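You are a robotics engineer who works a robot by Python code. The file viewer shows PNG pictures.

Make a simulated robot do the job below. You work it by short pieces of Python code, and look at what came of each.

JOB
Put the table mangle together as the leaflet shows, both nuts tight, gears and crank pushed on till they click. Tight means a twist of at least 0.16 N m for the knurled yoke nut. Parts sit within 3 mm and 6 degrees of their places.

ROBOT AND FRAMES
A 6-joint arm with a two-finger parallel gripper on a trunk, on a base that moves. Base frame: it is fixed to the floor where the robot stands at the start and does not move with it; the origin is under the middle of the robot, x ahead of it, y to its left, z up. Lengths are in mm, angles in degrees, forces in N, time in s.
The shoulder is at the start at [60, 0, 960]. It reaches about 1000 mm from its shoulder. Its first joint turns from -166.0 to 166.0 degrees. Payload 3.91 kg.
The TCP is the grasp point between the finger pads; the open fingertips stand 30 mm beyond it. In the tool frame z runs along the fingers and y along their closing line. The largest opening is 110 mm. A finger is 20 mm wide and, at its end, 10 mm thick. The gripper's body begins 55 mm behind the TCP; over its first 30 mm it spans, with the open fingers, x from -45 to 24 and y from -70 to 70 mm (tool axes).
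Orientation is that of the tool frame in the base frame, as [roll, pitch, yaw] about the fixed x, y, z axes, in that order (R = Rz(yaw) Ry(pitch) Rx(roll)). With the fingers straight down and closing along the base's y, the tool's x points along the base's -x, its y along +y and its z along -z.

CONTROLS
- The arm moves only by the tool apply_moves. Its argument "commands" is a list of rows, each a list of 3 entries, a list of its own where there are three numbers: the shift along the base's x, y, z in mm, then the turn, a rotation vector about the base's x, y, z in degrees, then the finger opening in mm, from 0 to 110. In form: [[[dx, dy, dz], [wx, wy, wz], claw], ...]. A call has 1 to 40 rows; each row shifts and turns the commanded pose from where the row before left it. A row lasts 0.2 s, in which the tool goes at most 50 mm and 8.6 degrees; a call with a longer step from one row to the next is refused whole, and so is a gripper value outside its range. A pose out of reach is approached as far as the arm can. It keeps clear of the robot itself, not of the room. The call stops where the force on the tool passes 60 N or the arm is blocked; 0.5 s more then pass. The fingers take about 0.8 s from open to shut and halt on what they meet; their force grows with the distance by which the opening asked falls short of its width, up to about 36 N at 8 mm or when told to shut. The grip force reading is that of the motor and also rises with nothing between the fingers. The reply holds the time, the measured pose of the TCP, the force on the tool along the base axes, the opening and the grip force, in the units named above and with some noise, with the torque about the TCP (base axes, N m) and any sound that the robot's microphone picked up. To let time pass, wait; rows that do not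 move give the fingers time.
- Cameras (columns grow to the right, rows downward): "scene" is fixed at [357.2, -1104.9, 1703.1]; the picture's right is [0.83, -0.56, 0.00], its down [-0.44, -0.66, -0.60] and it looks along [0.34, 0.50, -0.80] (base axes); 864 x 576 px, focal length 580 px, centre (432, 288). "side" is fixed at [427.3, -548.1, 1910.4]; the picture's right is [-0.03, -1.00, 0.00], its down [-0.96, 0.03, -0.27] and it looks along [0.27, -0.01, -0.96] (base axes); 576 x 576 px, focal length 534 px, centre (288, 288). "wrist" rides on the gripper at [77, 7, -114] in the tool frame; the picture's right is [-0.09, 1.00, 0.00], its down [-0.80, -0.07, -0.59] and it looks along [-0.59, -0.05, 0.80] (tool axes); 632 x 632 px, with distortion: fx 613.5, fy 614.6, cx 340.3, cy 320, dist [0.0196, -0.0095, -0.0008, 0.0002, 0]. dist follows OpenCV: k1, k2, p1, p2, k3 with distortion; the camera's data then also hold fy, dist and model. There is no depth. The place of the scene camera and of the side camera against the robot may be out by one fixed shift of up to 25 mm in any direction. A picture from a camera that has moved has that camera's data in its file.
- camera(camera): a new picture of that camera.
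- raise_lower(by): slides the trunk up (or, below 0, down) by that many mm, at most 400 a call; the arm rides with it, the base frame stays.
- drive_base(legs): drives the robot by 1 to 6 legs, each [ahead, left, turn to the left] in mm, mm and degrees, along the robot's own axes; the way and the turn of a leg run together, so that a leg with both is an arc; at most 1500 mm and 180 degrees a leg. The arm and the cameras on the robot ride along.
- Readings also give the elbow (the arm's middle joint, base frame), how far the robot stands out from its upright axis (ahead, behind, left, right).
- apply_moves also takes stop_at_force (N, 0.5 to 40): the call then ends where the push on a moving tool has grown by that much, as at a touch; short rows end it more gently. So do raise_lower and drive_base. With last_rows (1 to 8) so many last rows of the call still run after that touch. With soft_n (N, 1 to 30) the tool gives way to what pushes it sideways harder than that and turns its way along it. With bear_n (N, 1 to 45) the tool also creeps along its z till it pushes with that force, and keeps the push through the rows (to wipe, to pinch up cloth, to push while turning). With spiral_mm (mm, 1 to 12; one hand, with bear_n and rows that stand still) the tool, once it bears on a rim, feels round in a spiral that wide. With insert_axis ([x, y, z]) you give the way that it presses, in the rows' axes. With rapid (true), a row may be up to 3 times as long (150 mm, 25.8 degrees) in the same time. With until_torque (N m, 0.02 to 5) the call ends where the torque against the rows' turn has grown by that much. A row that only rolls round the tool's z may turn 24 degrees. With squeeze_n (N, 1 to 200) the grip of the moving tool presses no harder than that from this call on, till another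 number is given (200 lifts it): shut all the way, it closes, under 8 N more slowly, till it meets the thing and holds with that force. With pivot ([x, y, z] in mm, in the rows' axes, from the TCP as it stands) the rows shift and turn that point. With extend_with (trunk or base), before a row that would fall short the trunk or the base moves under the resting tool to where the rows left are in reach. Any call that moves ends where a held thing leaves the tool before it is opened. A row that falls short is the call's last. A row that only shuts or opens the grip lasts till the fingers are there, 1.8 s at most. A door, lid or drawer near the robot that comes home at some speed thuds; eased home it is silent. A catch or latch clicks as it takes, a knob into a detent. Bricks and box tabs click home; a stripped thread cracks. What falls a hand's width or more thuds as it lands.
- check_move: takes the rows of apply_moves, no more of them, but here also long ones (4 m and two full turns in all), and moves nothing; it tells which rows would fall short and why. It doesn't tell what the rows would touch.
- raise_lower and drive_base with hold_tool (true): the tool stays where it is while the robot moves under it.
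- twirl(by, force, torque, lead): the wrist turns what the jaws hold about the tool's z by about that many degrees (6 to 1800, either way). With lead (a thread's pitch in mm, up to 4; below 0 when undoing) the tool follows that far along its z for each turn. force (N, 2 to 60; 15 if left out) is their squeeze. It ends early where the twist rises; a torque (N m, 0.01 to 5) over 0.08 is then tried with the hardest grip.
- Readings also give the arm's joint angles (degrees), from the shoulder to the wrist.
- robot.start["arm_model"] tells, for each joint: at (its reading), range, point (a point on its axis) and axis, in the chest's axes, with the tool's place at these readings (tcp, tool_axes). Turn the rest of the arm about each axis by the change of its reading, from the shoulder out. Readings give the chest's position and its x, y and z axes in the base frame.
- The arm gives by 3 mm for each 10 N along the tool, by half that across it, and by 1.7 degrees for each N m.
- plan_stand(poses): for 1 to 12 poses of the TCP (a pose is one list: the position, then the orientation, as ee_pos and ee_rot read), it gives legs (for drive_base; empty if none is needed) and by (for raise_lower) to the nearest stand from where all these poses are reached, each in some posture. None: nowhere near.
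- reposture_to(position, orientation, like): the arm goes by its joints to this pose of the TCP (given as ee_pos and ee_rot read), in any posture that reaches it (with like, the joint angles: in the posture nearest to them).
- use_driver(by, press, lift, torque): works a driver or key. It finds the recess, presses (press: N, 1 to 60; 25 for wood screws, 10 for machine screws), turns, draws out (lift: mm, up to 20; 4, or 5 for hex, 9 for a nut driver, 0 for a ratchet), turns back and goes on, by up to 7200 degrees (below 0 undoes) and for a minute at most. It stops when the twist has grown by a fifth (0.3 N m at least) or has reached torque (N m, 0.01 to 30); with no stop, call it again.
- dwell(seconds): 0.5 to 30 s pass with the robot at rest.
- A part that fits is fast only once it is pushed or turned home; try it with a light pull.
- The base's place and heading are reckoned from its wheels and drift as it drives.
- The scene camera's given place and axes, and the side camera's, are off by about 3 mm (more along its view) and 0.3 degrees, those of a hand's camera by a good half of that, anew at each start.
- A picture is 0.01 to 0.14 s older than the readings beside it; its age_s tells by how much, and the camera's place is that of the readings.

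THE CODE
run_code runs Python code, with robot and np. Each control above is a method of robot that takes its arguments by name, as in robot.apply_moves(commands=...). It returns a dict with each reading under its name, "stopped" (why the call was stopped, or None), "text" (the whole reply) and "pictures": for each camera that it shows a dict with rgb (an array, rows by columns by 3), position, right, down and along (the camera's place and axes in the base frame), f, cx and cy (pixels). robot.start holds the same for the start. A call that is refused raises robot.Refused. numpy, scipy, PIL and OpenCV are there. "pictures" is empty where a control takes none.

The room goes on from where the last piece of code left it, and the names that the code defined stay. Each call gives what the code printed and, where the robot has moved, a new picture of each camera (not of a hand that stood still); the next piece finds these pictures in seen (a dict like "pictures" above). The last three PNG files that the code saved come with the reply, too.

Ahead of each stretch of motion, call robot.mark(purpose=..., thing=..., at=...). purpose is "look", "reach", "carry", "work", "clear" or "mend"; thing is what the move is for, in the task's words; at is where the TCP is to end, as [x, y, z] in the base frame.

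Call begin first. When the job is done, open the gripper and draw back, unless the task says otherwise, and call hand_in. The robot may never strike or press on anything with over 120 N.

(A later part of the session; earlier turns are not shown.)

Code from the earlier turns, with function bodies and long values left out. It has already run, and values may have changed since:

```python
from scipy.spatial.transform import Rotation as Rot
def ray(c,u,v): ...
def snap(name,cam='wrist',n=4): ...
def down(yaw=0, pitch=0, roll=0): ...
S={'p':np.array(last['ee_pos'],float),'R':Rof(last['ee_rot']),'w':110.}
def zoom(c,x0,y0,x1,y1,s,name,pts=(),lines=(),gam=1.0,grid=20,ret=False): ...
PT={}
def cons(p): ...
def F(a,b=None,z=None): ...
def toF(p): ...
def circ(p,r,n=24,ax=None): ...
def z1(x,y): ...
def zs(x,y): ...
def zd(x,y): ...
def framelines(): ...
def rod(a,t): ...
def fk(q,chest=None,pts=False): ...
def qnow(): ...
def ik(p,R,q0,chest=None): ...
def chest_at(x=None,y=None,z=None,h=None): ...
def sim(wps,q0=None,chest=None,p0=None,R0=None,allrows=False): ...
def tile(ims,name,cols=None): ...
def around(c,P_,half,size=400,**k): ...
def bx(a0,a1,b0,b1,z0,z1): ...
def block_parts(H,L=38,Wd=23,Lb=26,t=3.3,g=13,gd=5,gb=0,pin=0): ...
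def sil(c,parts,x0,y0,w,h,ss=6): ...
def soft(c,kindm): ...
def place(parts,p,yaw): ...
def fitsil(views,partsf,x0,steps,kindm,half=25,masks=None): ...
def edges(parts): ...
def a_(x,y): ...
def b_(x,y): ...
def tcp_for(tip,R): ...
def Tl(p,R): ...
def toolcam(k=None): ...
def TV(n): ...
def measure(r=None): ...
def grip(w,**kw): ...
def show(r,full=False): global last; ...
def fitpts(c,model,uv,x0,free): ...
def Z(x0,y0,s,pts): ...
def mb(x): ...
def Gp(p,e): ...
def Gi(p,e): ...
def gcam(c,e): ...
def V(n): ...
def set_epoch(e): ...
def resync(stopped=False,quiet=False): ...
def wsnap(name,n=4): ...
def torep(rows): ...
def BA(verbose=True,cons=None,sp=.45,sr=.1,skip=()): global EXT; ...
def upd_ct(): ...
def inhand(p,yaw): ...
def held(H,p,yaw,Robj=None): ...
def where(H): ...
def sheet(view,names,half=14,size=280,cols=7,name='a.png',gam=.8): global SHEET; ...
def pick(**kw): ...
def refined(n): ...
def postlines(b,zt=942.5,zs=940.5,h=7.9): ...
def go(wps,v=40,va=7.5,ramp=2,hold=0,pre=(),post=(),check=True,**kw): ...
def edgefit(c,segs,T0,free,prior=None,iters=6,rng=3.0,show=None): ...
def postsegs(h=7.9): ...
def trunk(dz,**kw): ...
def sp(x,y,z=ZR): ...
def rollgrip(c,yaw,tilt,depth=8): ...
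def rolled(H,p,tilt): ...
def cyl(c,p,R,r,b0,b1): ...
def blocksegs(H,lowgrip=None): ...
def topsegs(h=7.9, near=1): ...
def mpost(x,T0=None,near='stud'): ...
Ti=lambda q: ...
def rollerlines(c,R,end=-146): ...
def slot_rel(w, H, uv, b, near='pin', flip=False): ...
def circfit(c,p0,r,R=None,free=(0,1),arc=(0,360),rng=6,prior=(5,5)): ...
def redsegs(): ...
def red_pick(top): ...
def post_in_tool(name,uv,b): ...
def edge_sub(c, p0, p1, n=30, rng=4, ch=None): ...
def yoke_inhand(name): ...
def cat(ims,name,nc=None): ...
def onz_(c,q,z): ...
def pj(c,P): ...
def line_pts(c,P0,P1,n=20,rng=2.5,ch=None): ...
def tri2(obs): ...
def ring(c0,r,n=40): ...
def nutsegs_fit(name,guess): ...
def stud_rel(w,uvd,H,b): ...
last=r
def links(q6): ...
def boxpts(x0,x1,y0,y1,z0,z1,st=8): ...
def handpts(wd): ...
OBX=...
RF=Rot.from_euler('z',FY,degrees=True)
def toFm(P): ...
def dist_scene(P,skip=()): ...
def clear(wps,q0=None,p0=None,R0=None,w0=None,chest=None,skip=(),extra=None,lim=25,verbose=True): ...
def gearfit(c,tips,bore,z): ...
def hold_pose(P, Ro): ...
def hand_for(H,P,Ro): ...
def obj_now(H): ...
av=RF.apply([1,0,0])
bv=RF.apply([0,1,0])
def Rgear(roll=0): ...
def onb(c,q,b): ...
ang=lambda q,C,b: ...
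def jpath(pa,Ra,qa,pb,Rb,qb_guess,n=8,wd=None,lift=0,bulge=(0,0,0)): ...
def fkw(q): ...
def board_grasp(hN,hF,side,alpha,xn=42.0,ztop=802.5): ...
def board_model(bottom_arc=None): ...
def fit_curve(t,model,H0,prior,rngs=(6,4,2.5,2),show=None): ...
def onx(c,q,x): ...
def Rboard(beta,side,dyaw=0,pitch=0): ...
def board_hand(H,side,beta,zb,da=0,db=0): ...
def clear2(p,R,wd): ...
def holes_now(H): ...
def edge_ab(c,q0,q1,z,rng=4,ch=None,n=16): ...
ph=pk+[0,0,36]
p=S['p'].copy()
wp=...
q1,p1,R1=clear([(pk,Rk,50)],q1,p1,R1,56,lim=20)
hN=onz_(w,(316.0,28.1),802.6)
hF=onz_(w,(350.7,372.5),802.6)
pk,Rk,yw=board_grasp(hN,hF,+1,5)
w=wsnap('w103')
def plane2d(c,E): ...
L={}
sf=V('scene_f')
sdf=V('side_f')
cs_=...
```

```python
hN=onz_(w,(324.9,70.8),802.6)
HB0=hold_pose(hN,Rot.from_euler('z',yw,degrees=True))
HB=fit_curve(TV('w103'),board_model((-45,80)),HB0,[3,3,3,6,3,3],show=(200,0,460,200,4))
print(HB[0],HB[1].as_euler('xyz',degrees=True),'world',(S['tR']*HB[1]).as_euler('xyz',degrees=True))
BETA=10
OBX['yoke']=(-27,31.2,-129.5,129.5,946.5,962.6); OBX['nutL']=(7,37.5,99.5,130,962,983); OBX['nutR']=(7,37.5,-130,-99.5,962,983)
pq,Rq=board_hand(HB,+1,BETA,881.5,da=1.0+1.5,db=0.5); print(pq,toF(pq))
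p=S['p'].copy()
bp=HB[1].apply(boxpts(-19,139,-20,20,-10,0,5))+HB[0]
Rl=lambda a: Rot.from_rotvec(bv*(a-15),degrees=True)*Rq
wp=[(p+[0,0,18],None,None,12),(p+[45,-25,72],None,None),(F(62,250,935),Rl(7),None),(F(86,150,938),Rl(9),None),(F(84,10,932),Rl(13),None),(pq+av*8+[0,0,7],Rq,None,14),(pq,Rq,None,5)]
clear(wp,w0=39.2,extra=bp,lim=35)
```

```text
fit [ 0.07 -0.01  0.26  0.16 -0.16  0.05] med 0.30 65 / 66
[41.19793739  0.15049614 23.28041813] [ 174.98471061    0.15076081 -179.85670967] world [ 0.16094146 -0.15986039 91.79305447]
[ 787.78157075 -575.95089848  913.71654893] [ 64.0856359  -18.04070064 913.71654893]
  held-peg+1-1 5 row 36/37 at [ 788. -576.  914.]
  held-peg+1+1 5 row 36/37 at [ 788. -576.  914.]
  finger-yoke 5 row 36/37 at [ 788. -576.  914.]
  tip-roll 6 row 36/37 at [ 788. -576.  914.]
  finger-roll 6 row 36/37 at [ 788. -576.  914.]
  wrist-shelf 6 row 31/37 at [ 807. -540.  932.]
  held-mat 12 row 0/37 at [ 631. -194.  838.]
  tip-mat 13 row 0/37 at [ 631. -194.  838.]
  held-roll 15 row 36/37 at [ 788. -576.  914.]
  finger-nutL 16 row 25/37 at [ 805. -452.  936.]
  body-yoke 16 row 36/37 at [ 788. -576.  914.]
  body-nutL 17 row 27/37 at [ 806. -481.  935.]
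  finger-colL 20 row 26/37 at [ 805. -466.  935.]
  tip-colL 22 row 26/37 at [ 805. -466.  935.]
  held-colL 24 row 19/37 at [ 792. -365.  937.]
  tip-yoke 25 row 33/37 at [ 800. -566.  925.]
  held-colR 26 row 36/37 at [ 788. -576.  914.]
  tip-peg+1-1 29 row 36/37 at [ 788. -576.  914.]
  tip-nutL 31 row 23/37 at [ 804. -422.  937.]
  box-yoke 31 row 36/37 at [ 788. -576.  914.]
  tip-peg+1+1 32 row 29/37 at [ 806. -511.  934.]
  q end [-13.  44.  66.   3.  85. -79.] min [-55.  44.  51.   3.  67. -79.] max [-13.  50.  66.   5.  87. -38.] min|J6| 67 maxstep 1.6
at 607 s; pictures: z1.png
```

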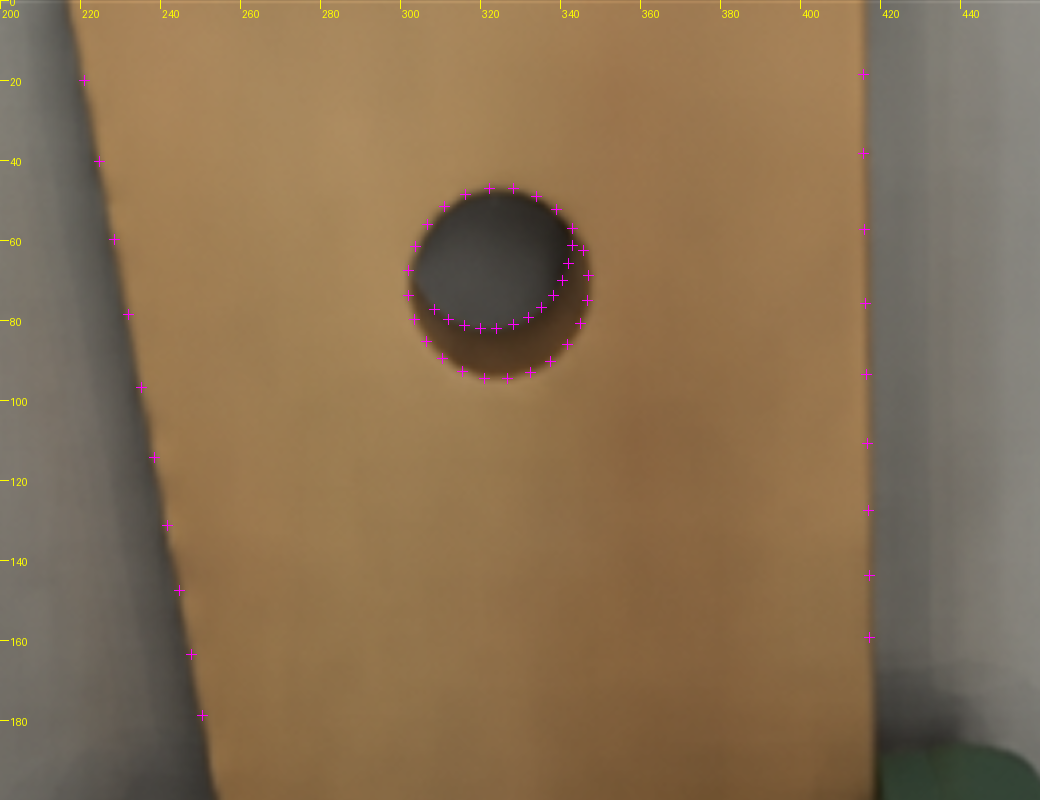

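```python
def wristpts(q,p):
    P,A,T=links(q); Rc=Rot.from_euler('z',0.55,degrees=True); tw=lambda X: Rc.apply(X-T)+p
    wc=tw(P[5]); ax=Rc.apply(A[5]); u=np.cross(ax,[0.3,0.2,1]); u/=np.linalg.norm(u); v=np.cross(ax,u)
    return np.array([wc+ax*s+60*(np.cos(a)*u+np.sin(a)*v) for s in(-48,0,50,92) for a in np.linspace(0,2*np.pi,24,endpoint=False)])
W=wristpts(np.array([-19.2,23.7,78.9,-0.2,77.5,107.8]),np.array([724.4,-558.9,1018.7]))
edge=[[913+(-y-240)*22/670,y,1155] for y in np.arange(-800,-300,25)]
cat([zoom(V('side_y2'),190,90,340,290,4,'t.png',pts=np.r_[W,edge],ret=True),zoom(V('scene_y2'),380,0,580,200,4,'t.png',pts=np.r_[W,edge],ret=True)],'z1.png')
wp=[(p+[0,0,18],None,None,12),(p+[45,-25,72],None,None),(F(58,260,935),Rl(5),None),(F(82,160,940),Rl(5),None),(F(80,70,938),Rl(6),None),(F(74,0,928),Rl(10),None,25),(pq+av*4+[0,0,6],Rl(13.5),None,10),(pq,Rq,None,4)]
clear(wp,w0=39.2,extra=bp,lim=30)
```

```text
held-peg+1-1 5 row 34/35 at [ 788. -576.  914.]
  held-peg+1+1 5 row 34/35 at [ 788. -576.  914.]
  finger-yoke 5 row 34/35 at [ 788. -576.  914.]
  tip-roll 6 row 34/35 at [ 788. -576.  914.]
  finger-roll 6 row 34/35 at [ 788. -576.  914.]
  finger-nutL 10 row 26/35 at [ 801. -469.  938.]
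  held-mat 12 row 0/35 at [ 631. -194.  838.]
  tip-mat 13 row 0/35 at [ 631. -194.  838.]
  held-roll 15 row 34/35 at [ 788. -576.  914.]
  body-nutL 15 row 27/35 at [ 801. -484.  938.]
  finger-colL 16 row 25/35 at [ 800. -454.  939.]
  body-yoke 16 row 34/35 at [ 788. -576.  914.]
  tip-colL 19 row 25/35 at [ 800. -454.  939.]
  held-colL 21 row 30/35 at [ 797. -555.  928.]
  tip-yoke 21 row 28/35 at [ 800. -506.  935.]
  wrist-shelf 25 row 32/35 at [ 792. -574.  920.]
  held-colR 26 row 34/35 at [ 788. -576.  914.]
  tip-nutL 28 row 23/35 at [ 800. -424.  939.]
  tip-peg+1-1 29 row 34/35 at [ 788. -576.  914.]
  q end [-13.  44.  66.   3.  85. -79.] min [-55.  42.  52.   2.  67. -79.] max [-13.  50.  66.   5.  85. -38.] min|J6| 67 maxstep 2.4
at 607 s; pictures: z1.png
```

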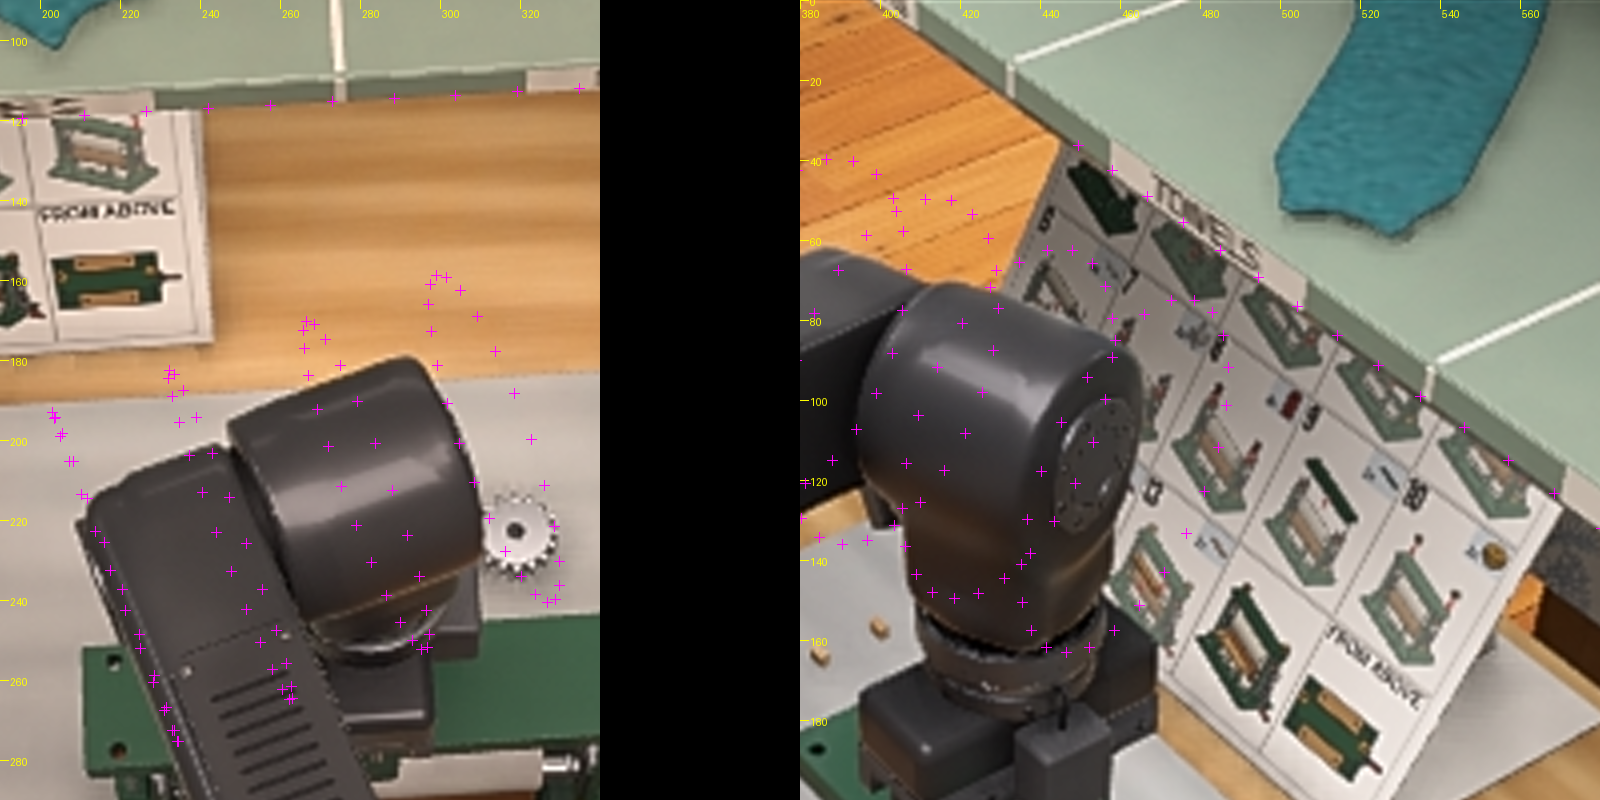

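```python
wp=[(p+[0,0,18],None,None,12),(p+[45,-25,72],None,None),(F(62,260,935),Rl(5),None),(F(88,160,940),Rl(6),None),(F(86,70,938),Rl(8),None),(F(77,0,928),Rl(12),None,25),(pq+av*5+[0,0,6],Rl(14.5),None,10),(pq,Rq,None,4)]
clear(wp,w0=39.2,extra=bp,lim=20)
robot.mark(purpose="carry",thing="rear board",at=[float(x) for x in (pq-[0,0,12]).round()])
r=go(wp,v=38,hold=2)
w=wsnap('w104')
zoom(w,200,0,460,200,4,'z2.png',gam=0.7)
zoom(w,295,40,355,100,14,'z1.png',gam=0.6)
```

```text
held-peg+1+1 5 row 35/36 at [ 788. -576.  914.]
  held-peg+1-1 5 row 35/36 at [ 788. -576.  914.]
  finger-yoke 5 row 35/36 at [ 788. -576.  914.]
  tip-roll 6 row 35/36 at [ 788. -576.  914.]
  finger-roll 6 row 35/36 at [ 788. -576.  914.]
  held-mat 12 row 0/36 at [ 631. -194.  838.]
  tip-mat 13 row 0/36 at [ 631. -194.  838.]
  held-roll 15 row 35/36 at [ 788. -576.  914.]
  finger-nutL 16 row 26/36 at [ 806. -459.  939.]
  body-yoke 16 row 35/36 at [ 788. -576.  914.]
  body-nutL 17 row 27/36 at [ 807. -474.  938.]
  wrist-shelf 17 row 30/36 at [ 802. -538.  931.]
  q end [-13.  44.  66.   3.  85. -79.] min [-55.  43.  51.   3.  67. -79.] max [-13.  50.  66.   5.  86. -38.] min|J6| 67 maxstep 2.3
t 612.6 pos [788.0, -573.4, 913.2] rot [164.9, 0.2, -88.1] F [0.2, 0.0, -0.1] M [0.0, -0.02, 0.0] w 39.2 g 16.9 | stopped: None
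    mean force: [0.1, -0.2, -0.51]
    dev [ 0.6  1.1 -0.8] [ 0.27  0.09 -0.16] est [ 788.1 -575.4  913.3] F [ 64.4 -17.5 913.3] q [-13.7  43.4  66.1   3.3  85.2 -78.4] chest z 935.5
at 613 s; pictures: scene, wrist, side, z2.png, z1.png
```

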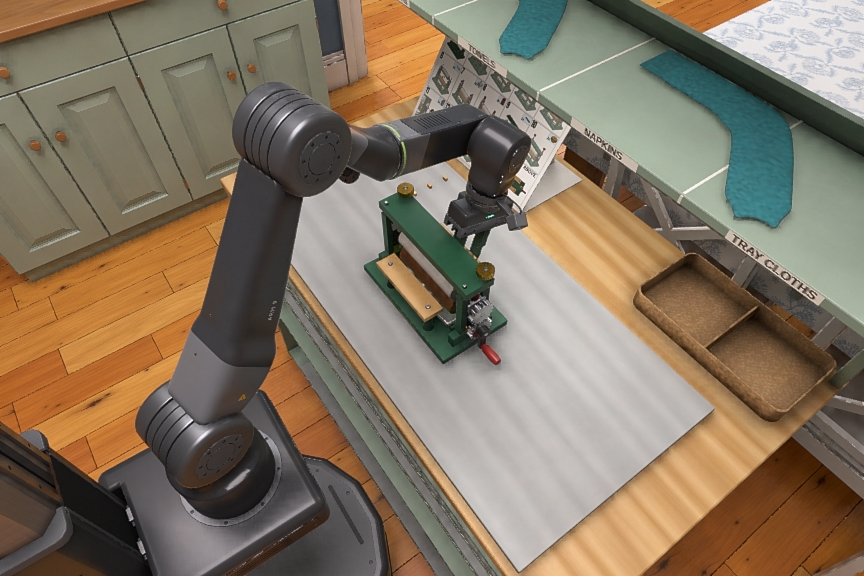

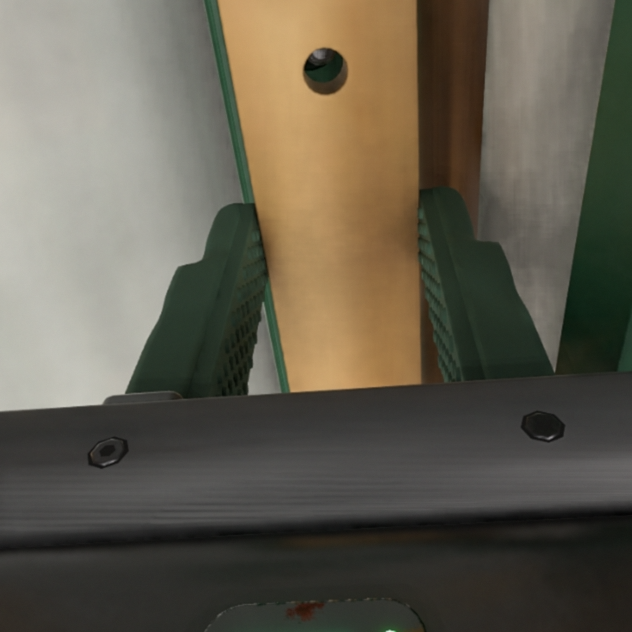

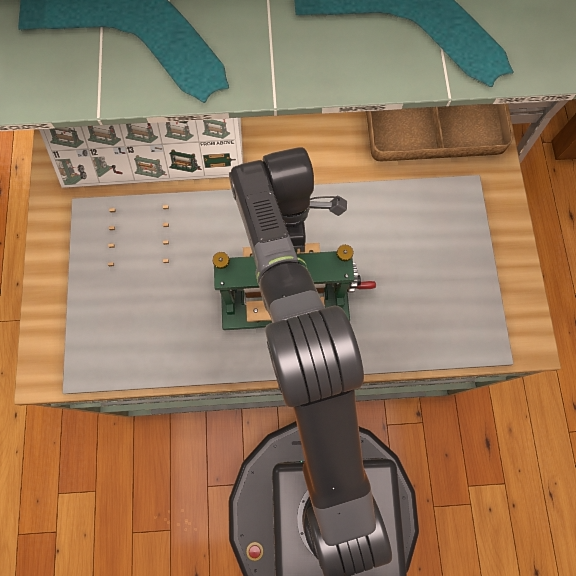

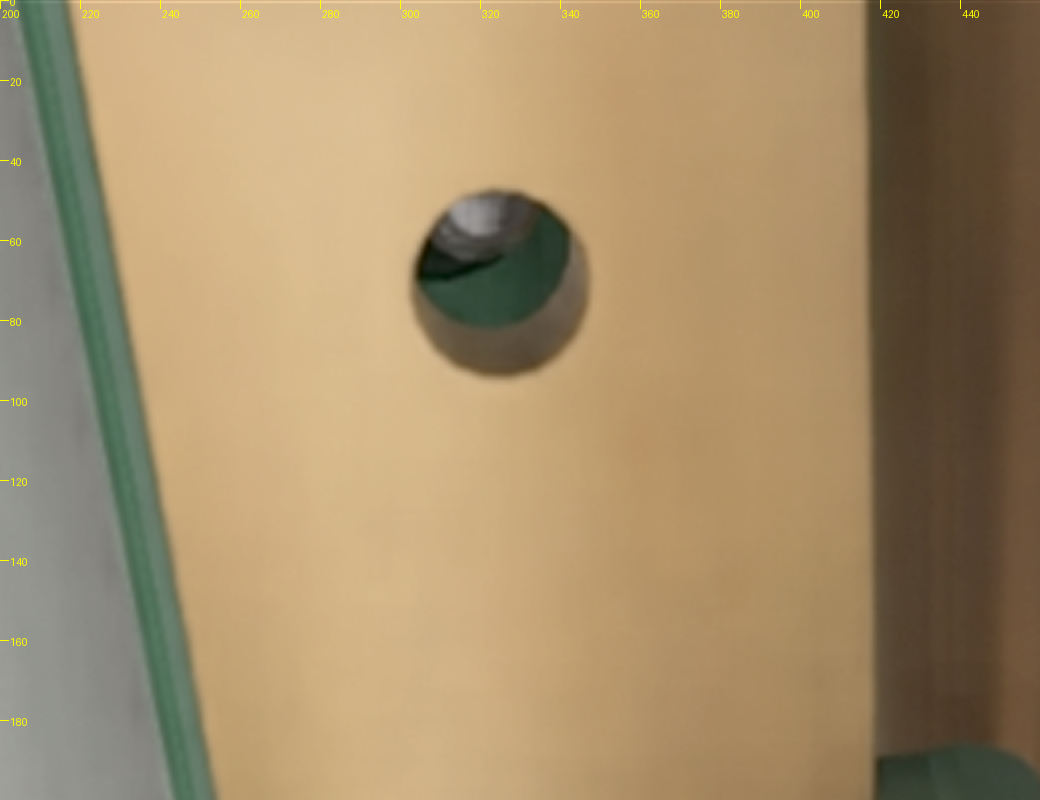

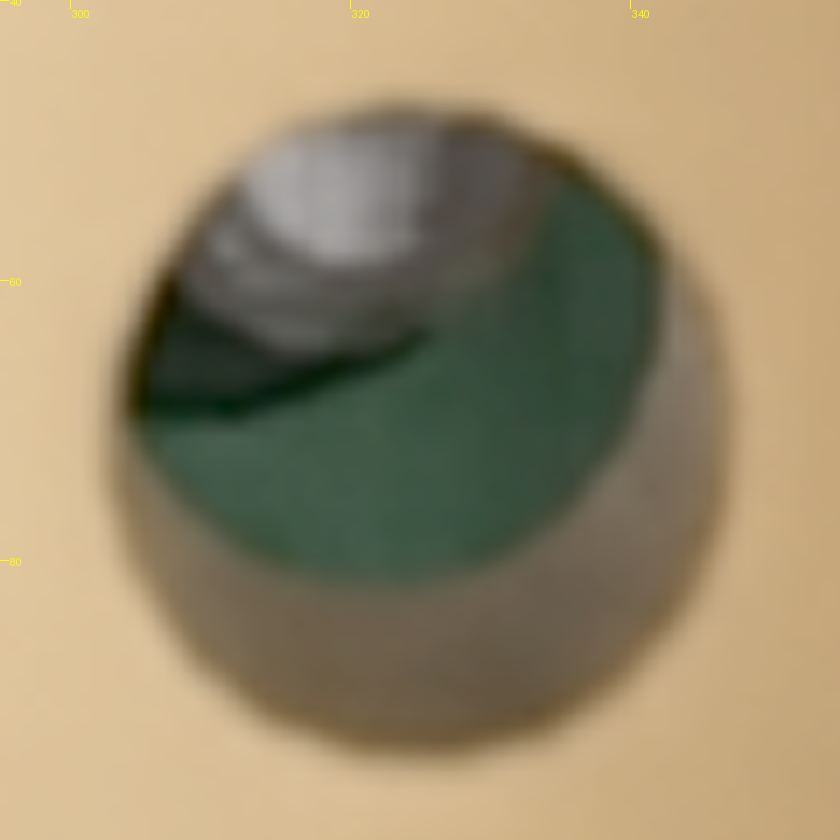

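```python
n_,f_=holes_now(HB); print('holes',n_.round(2),f_.round(2),'slope',np.degrees((f_[0]-n_[0])/(f_[1]-n_[1])))
pin=toF(onz_(w,(320.2,48.7),875.7)); print('pin',pin.round(2),pin-n_)
print('base edge'); edge_ab(w,(205.5,5),(243.5,195),800,2.5)
print('white roller'); edge_ab(w,(489,5),(480,230),897,4)
print('yoke lower'); edge_ab(w,(614,8),(558,365),946.9,5)
def rings(c,z0,r): return ring(np.r_[c[:2],z0],r,20)
Pw=F(*pin)
zoom(w,295,30,355,100,12,'z1.png',gam=0.6,pts=np.r_[rings(Pw,875.7,2.3),rings(Pw,874.4,3.8)])
Pw0=F(*toF(onz_(V('w98'),(331.2,56.3),875.7)))
zoom(V('w98'),295,30,355,100,12,'z2.png',gam=0.6,pts=np.r_[rings(Pw0,875.7,2.3),rings(Pw0,874.4,3.8)])
```

```text
holes [ 56.55 -58.6  880.95] [ 56.78  61.2  881.35] slope 0.11342535220430035
pin [ 55.61 -59.84 875.7 ] [-0.93854761 -1.24039944 -5.24906425]
base edge
  z 800 a0 76.04 slope 0.12 deg rms 0.02  b -61..5
white roller
  z 897 a0 24.05 slope -0.04 deg rms 0.04  b -68..-16
yoke lower
  z 947 a0 30.83 slope 0.09 deg rms 0.02  b -75..-13
at 613 s; pictures: z1.png, z2.png
```

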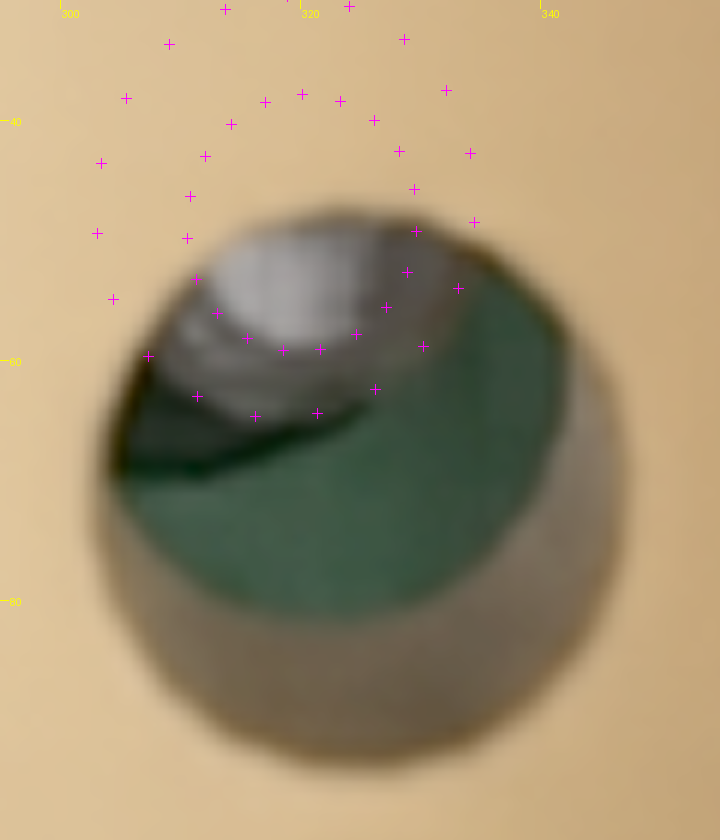

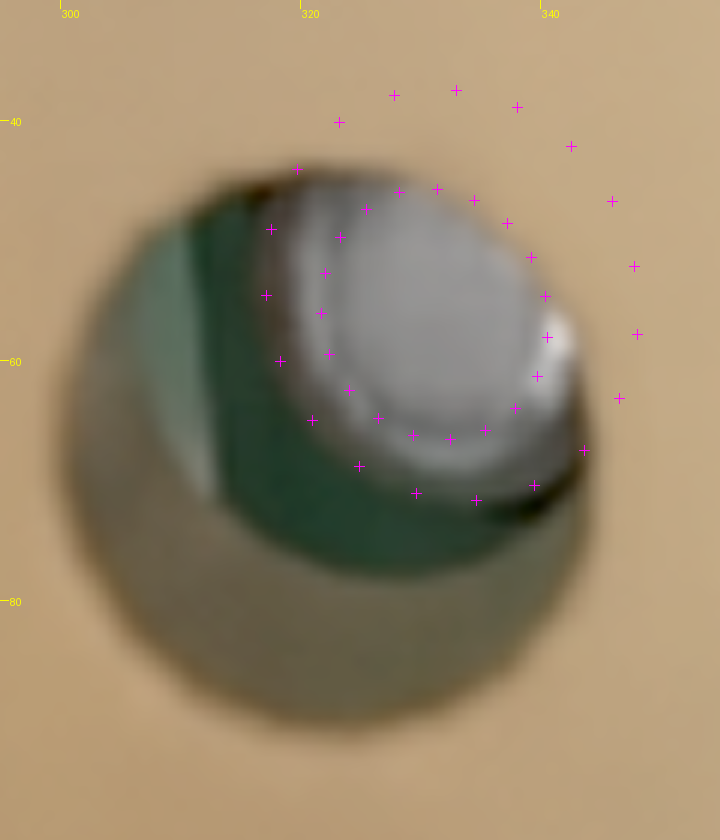

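```python
e=pin-n_
p0=S['p'].copy(); d=av*e[0]+bv*e[1]*0.9
r=go([(p0+d+[0,0,-2.0],None,None,1.4),(p0+d+[0,0,-(n_[2]-869.0)],None,None,2.0)],ramp=0,hold=1,stop_at_force=5)
n_,f_=holes_now(HB); print(n_.round(2),f_.round(2))
w=wsnap('w105')
zoom(w,200,0,460,200,4,'z1.png',gam=0.7)
HB1=fit_curve(TV('w105'),board_model(None),HB,[1,1,0.05,0.3,1,1]); print(holes_now(HB1))
```

```text
t 614.5 pos [786.0, -575.0, 903.2] rot [165.0, 0.2, -88.1] F [1.7, -0.4, -0.2] M [-0.01, -0.01, -0.02] w 39.2 g 17.4 | stopped: None
    dev [0.2 1.3 0.9] [ 0.26 -0.05 -0.15] est [ 787.2 -576.1  902.1] F [ 63.5 -18.2 902.1] q [-13.7  43.8  67.3   3.3  83.4 -78.5] chest z 935.5
[ 55.58 -59.31 869.66] [ 55.88  60.49 870.17]
fit [ 0.04 -0.    0.04 -0.15  0.13 -0.05] med 0.30 53 / 54
(array([ 55.61638951, -59.28977735, 869.69158764]), array([ 55.962011  ,  60.50949033, 869.92825128]))
at 615 s; pictures: scene, wrist, side, z1.png
```

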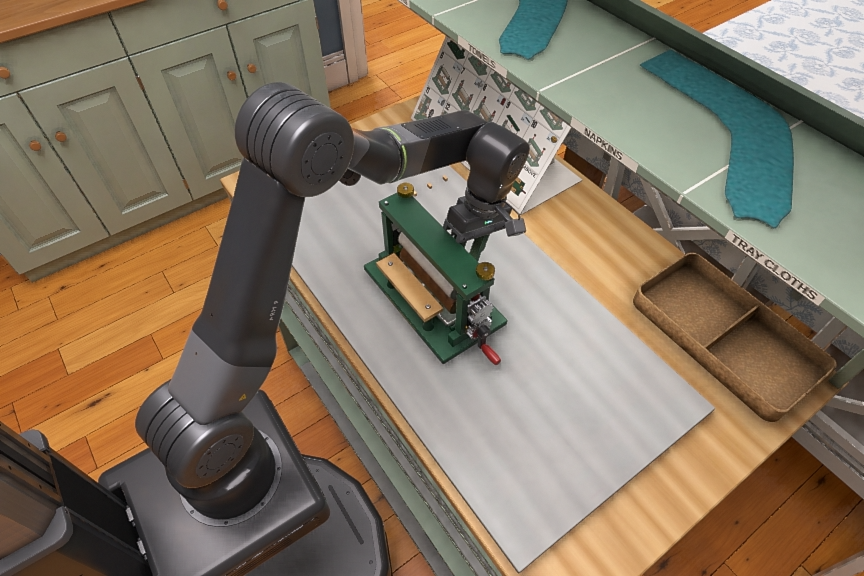

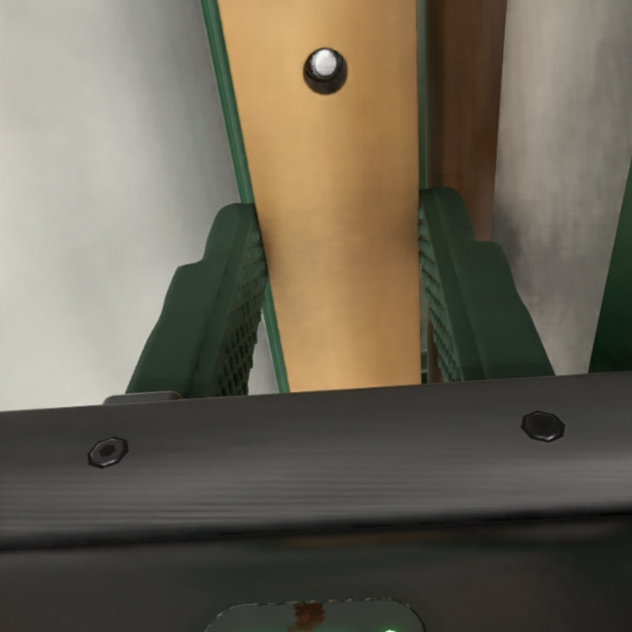

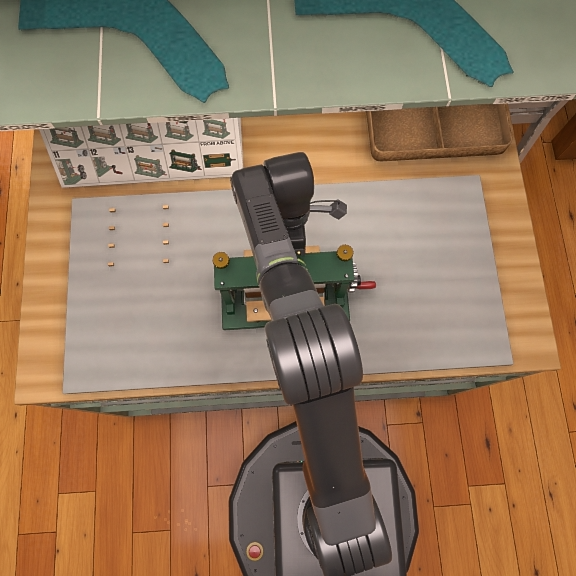

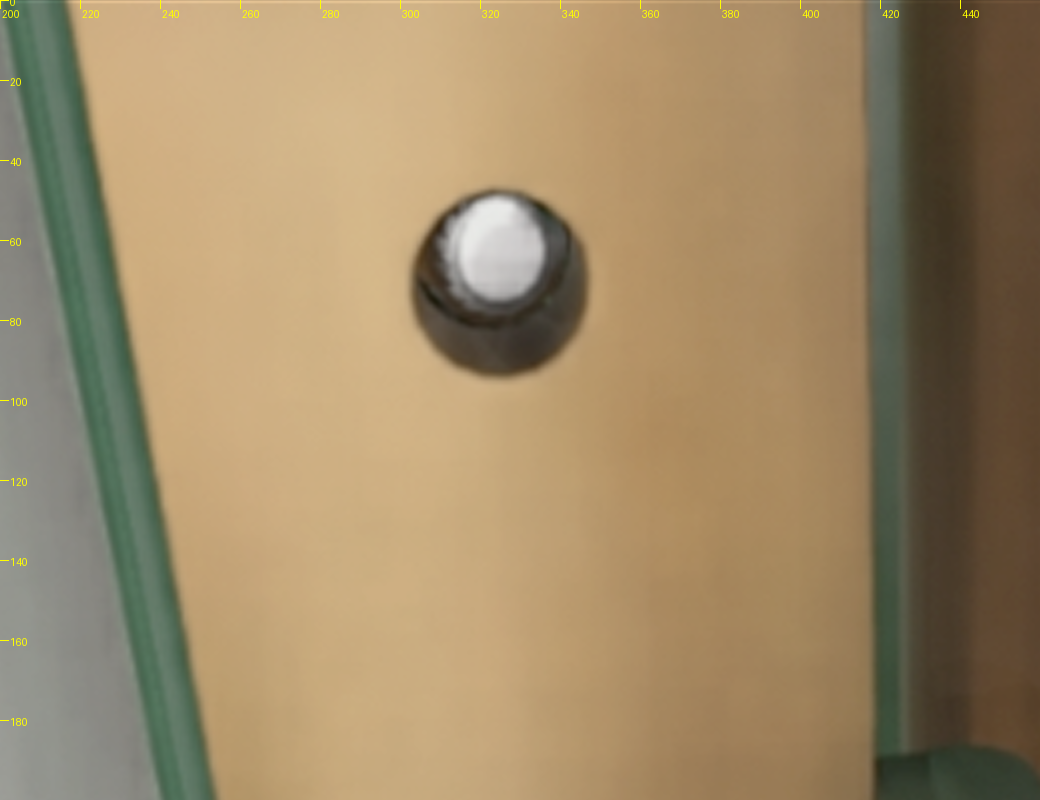

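```python
robot.mark(purpose="clear",thing="rear board",at=[float(x) for x in (S['p']+[12,0,40]).round()])
r=grip(43)
w=wsnap('w106')
zoom(w,200,0,460,200,4,'z1.png',gam=0.7)
P0,Ro=obj_now(HB)
Hs=hold_pose(F(55.6,-59.6,873.5),Rboard(0,1))
Hs=fit_curve(TV('w106'),board_model(None),Hs,[2,2,2,4,2,1],rngs=(5,3,2,2)); P,Ro=obj_now(Hs); print(toF(P),Ro.as_euler('xyz',degrees=True))
Hf=fit_curve(TV('w101'),board_model(None),(np.array([42,-0.3,27.6]),Rot.from_euler('xyz',[-166,0,180],degrees=True)),[2,2,2,4,2,1],rngs=(5,3,2,2)); print(Hf[0],Hf[1].as_euler('xyz',degrees=True))
```

```text
t 615.8 pos [785.8, -574.5, 903.1] rot [164.9, 0.2, -88.1] F [0.3, 0.4, 0.1] M [-0.01, -0.02, 0.01] w 42.9 g 0.0 | stopped: None
    mean force: [0.39, -0.01, -0.07]
    dev [-1.1  0.7  0.9] [ 0.16  0.1  -0.12] est [ 786.5 -576.1  902.3] F [ 62.8 -18.2 902.3] q [-13.8  43.9  67.2   3.3  83.5 -78.4] chest z 935.5
fit [-2.   -1.62  6.54 -6.34 -0.07 -0.22] med 0.30 53 / 54
[ 57.22241886 -61.60236993 880.03956707] [-6.33860562 -0.08131894 91.68679523]
fit [ 0.77 -0.75 -1.46 -0.61 -4.63  1.59] med 0.13 53 / 54
[41.23427691 -0.67144386 29.19924169] [-166.62718663    4.8753867   179.54728485]
at 616 s; pictures: scene, wrist, side, z1.png
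```

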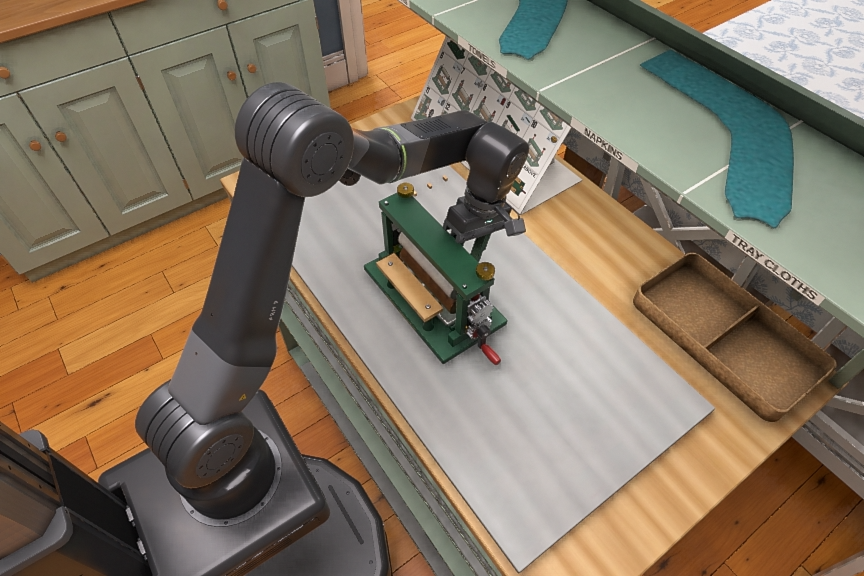

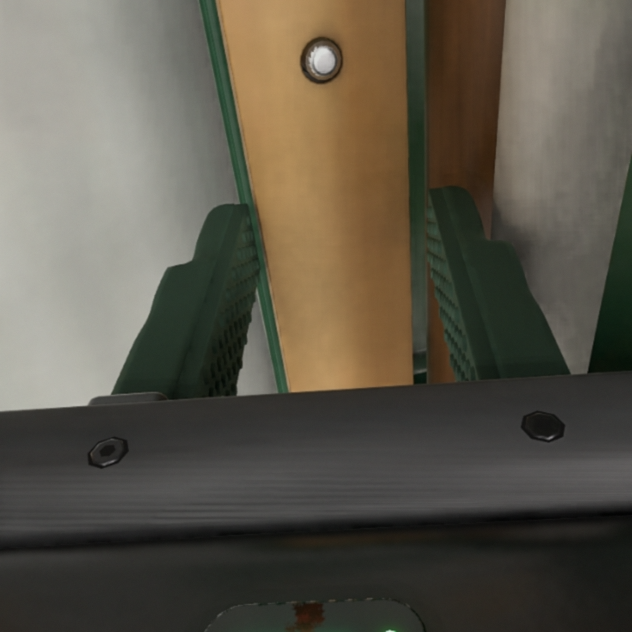

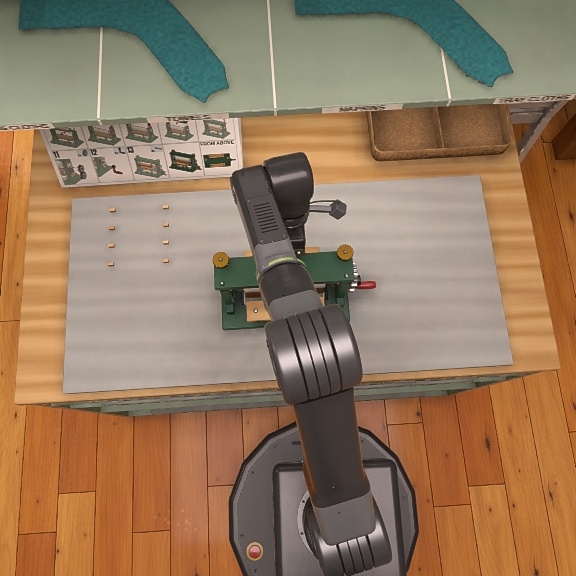

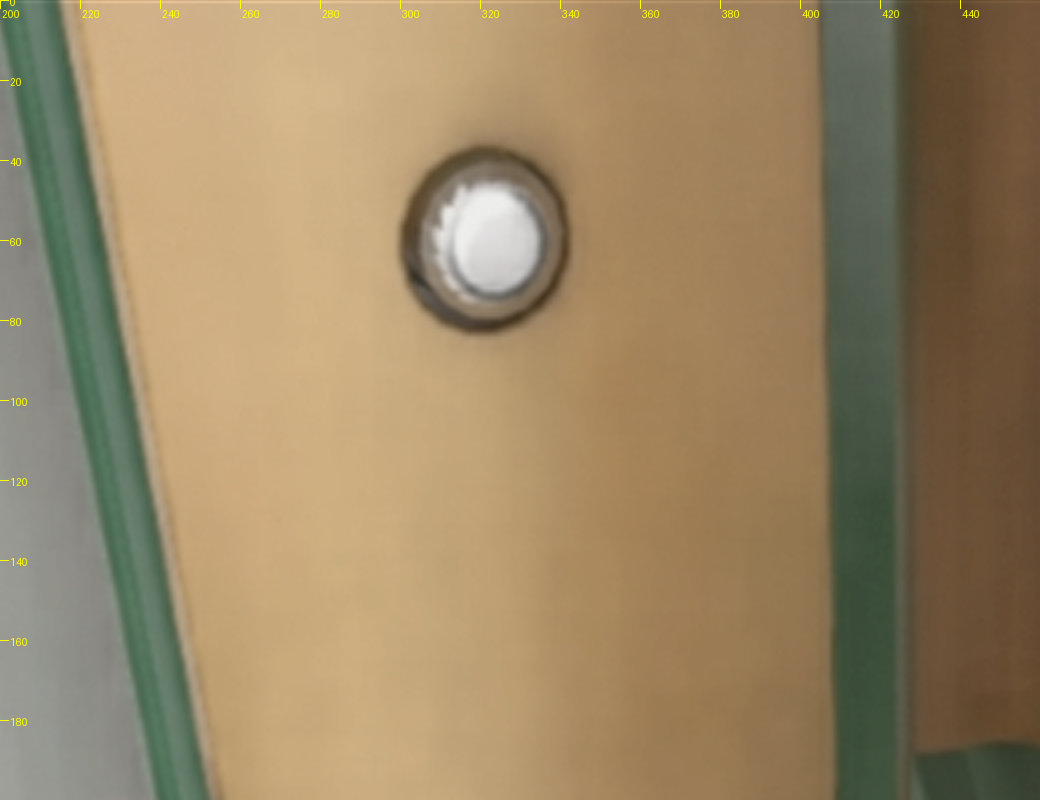

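```python
p=S['p'].copy(); R0=S['R']
wp=[(p+av*3.5+[0,0,10],None,43,8),(p+av*15+[0,0,42],Rot.from_rotvec(bv*-4,degrees=True)*R0,48,16)]
clear(wp,w0=43,lim=25)
r=go(wp,v=30,ramp=1,hold=1)
w=wsnap('w107')
zoom(w,200,0,460,400,2.5,'z1.png',gam=0.8)
```

```text
tip-roll 5 row 0/4 at [ 789. -576.  909.]
  finger-yoke 5 row 1/4 at [ 792. -576.  918.]
  finger-roll 6 row 0/4 at [ 789. -576.  909.]
  body-yoke 13 row 0/4 at [ 789. -576.  909.]
  tip-yoke 13 row 3/4 at [ 802. -576.  944.]
  wrist-shelf 17 row 3/4 at [ 802. -576.  944.]
  q end [-13.  41.  64.   2.  86. -78.] min [-13.  41.  64.   2.  85. -79.] max [-13.  44.  66.   3.  86. -78.] min|J6| 85 maxstep 1.0
t 617.0 pos [798.5, -575.3, 943.0] rot [168.7, -0.1, -88.0] F [0.2, -0.7, -0.8] M [0.02, 0.01, 0.01] w 48.0 g 0.1 | stopped: None
    dev [-1.9 -0.4 -0.7] [-0.14  0.23 -0.03] est [ 800.8 -576.1  943.6] F [ 77.1 -18.6 943.6] q [-13.8  41.3  64.1   2.4  85.6 -78. ] chest z 935.5
at 617 s; pictures: scene, wrist, side, z1.png
```

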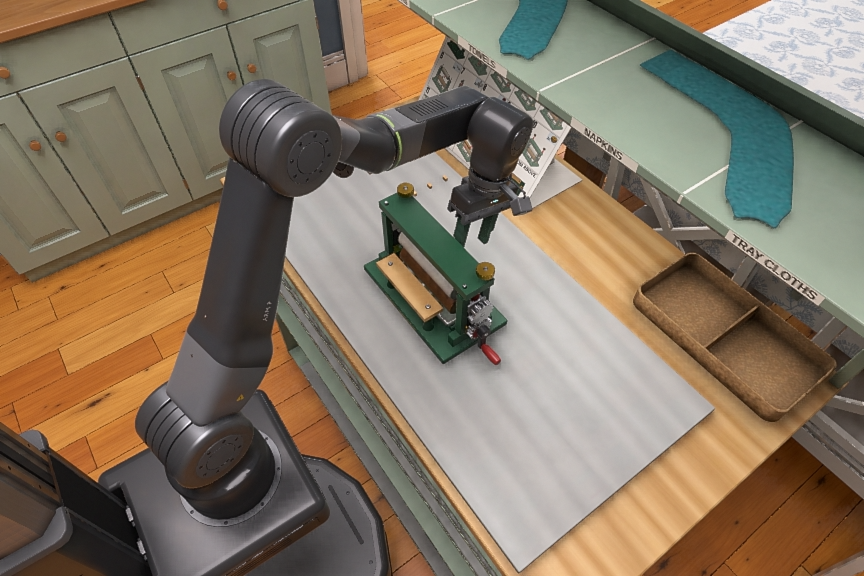

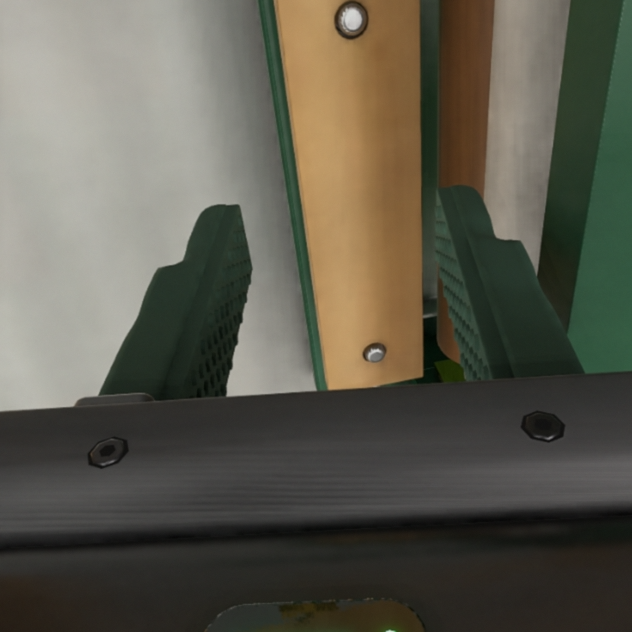

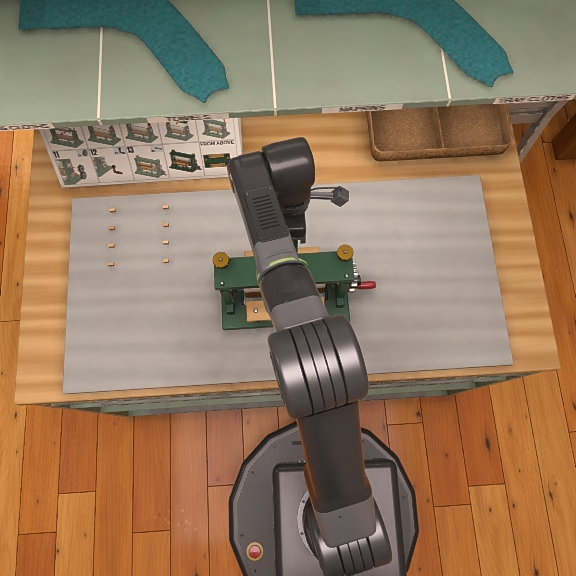

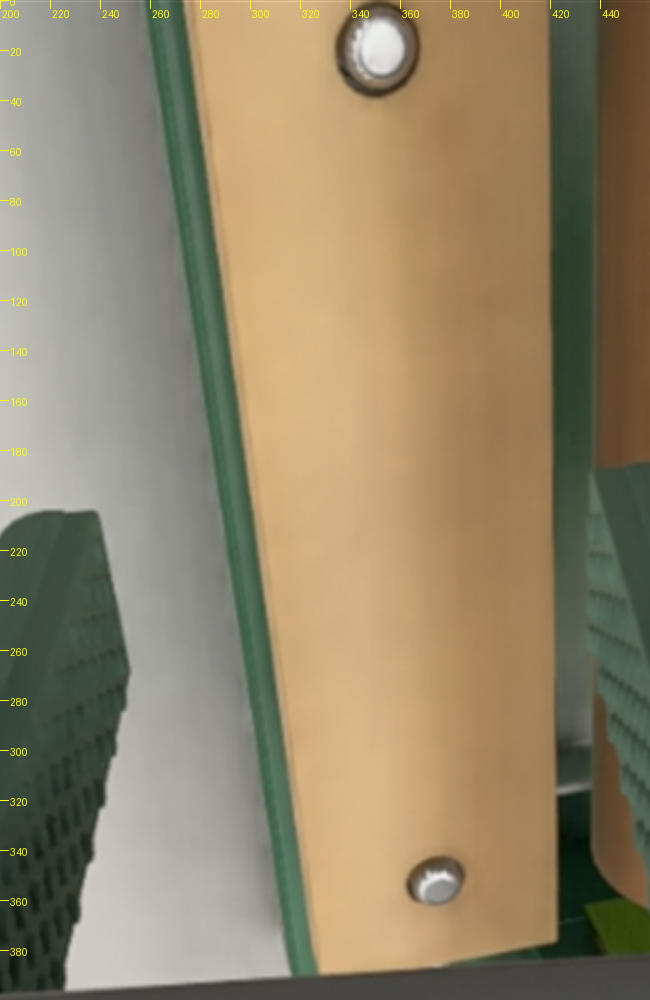

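```python
for z in (872.7,873.7,874.7):
    hn=toF(onz_(w,(350.7,19.5),z)); hf=toF(onz_(w,(374.2,352.0),z))
    wl=[toF(onz_(w,q,z)) for q in ((278.3,20),(419.8,20),(324.5,360),(422.3,360))]
    print(z,hn.round(1),hf.round(1),'span %.1f'%np.linalg.norm(hf-hn),'width %.1f %.1f'%(wl[0][0]-wl[1][0],wl[2][0]-wl[3][0]),'hole from edges %.1f %.1f'%(wl[0][0]-hn[0],hn[0]-wl[1][0]))
p=S['p'].copy()
wp=[(p+av*6+[0,0,45],Rl(5),50,24),(F(70,-35,1050),down(90),56),(np.array([690,-720,1085.]),down(75),70),(np.array([590,-880,1090.]),down(50),80)]
clear(wp,w0=48,lim=40)
robot.mark(purpose="clear",thing="table mangle",at=[590,-880,1090])
r=go(wp,v=42,hold=1,squeeze_n=200)
snap('scene_z','scene',8); snap('side_z','side',8)
zoom(V('scene_z'),350,170,530,380,5,'z1.png')
zoom(V('side_z'),200,230,390,345,6,'z2.png')
```

```text
872.7 [ 56.7 -60.1 872.7] [ 56.8  59.8 872.7] span 119.8 width 40.0 39.6 hole from edges 20.1 19.9
873.7 [ 56.9 -60.3 873.7] [ 57.   58.9 873.7] span 119.2 width 39.8 39.4 hole from edges 20.0 19.8
874.7 [ 57.1 -60.4 874.7] [ 57.2  58.1 874.7] span 118.5 width 39.6 39.1 hole from edges 19.8 19.7
  finger-yoke 10 row 0/31 at [ 804. -576.  967.]
  tip-yoke 12 row 0/31 at [ 804. -576.  967.]
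  wrist-shelf 23 row 0/31 at [ 804. -576.  967.]
  tip-roll 28 row 0/31 at [ 804. -576.  967.]
  q end [ 26.  12.  82.   0.  87. -75.] min [-14.  12.  63.   0.  85. -78.] max [ 26.  39.  82.   2.  87. -75.] min|J6| 85 maxstep 2.1
t 620.7 pos [590.1, -880.7, 1089.4] rot [-180.0, 0.1, -130.0] F [-0.4, -0.3, 0.2] M [-0.01, 0.03, 0.02] w 79.3 g 0.1 | stopped: None
    dev [ 0.6 -1.5 -0.3] [ 0.06 -0.05  0.06] est [ 590.3 -880.9 1089.8] F [-143.4 -316.2 1089.8] q [ 25.6  11.7  81.9   0.   86.3 -75.2] chest z 935.6
at 621 s; pictures: scene, wrist, side, z1.png, z2.png
```

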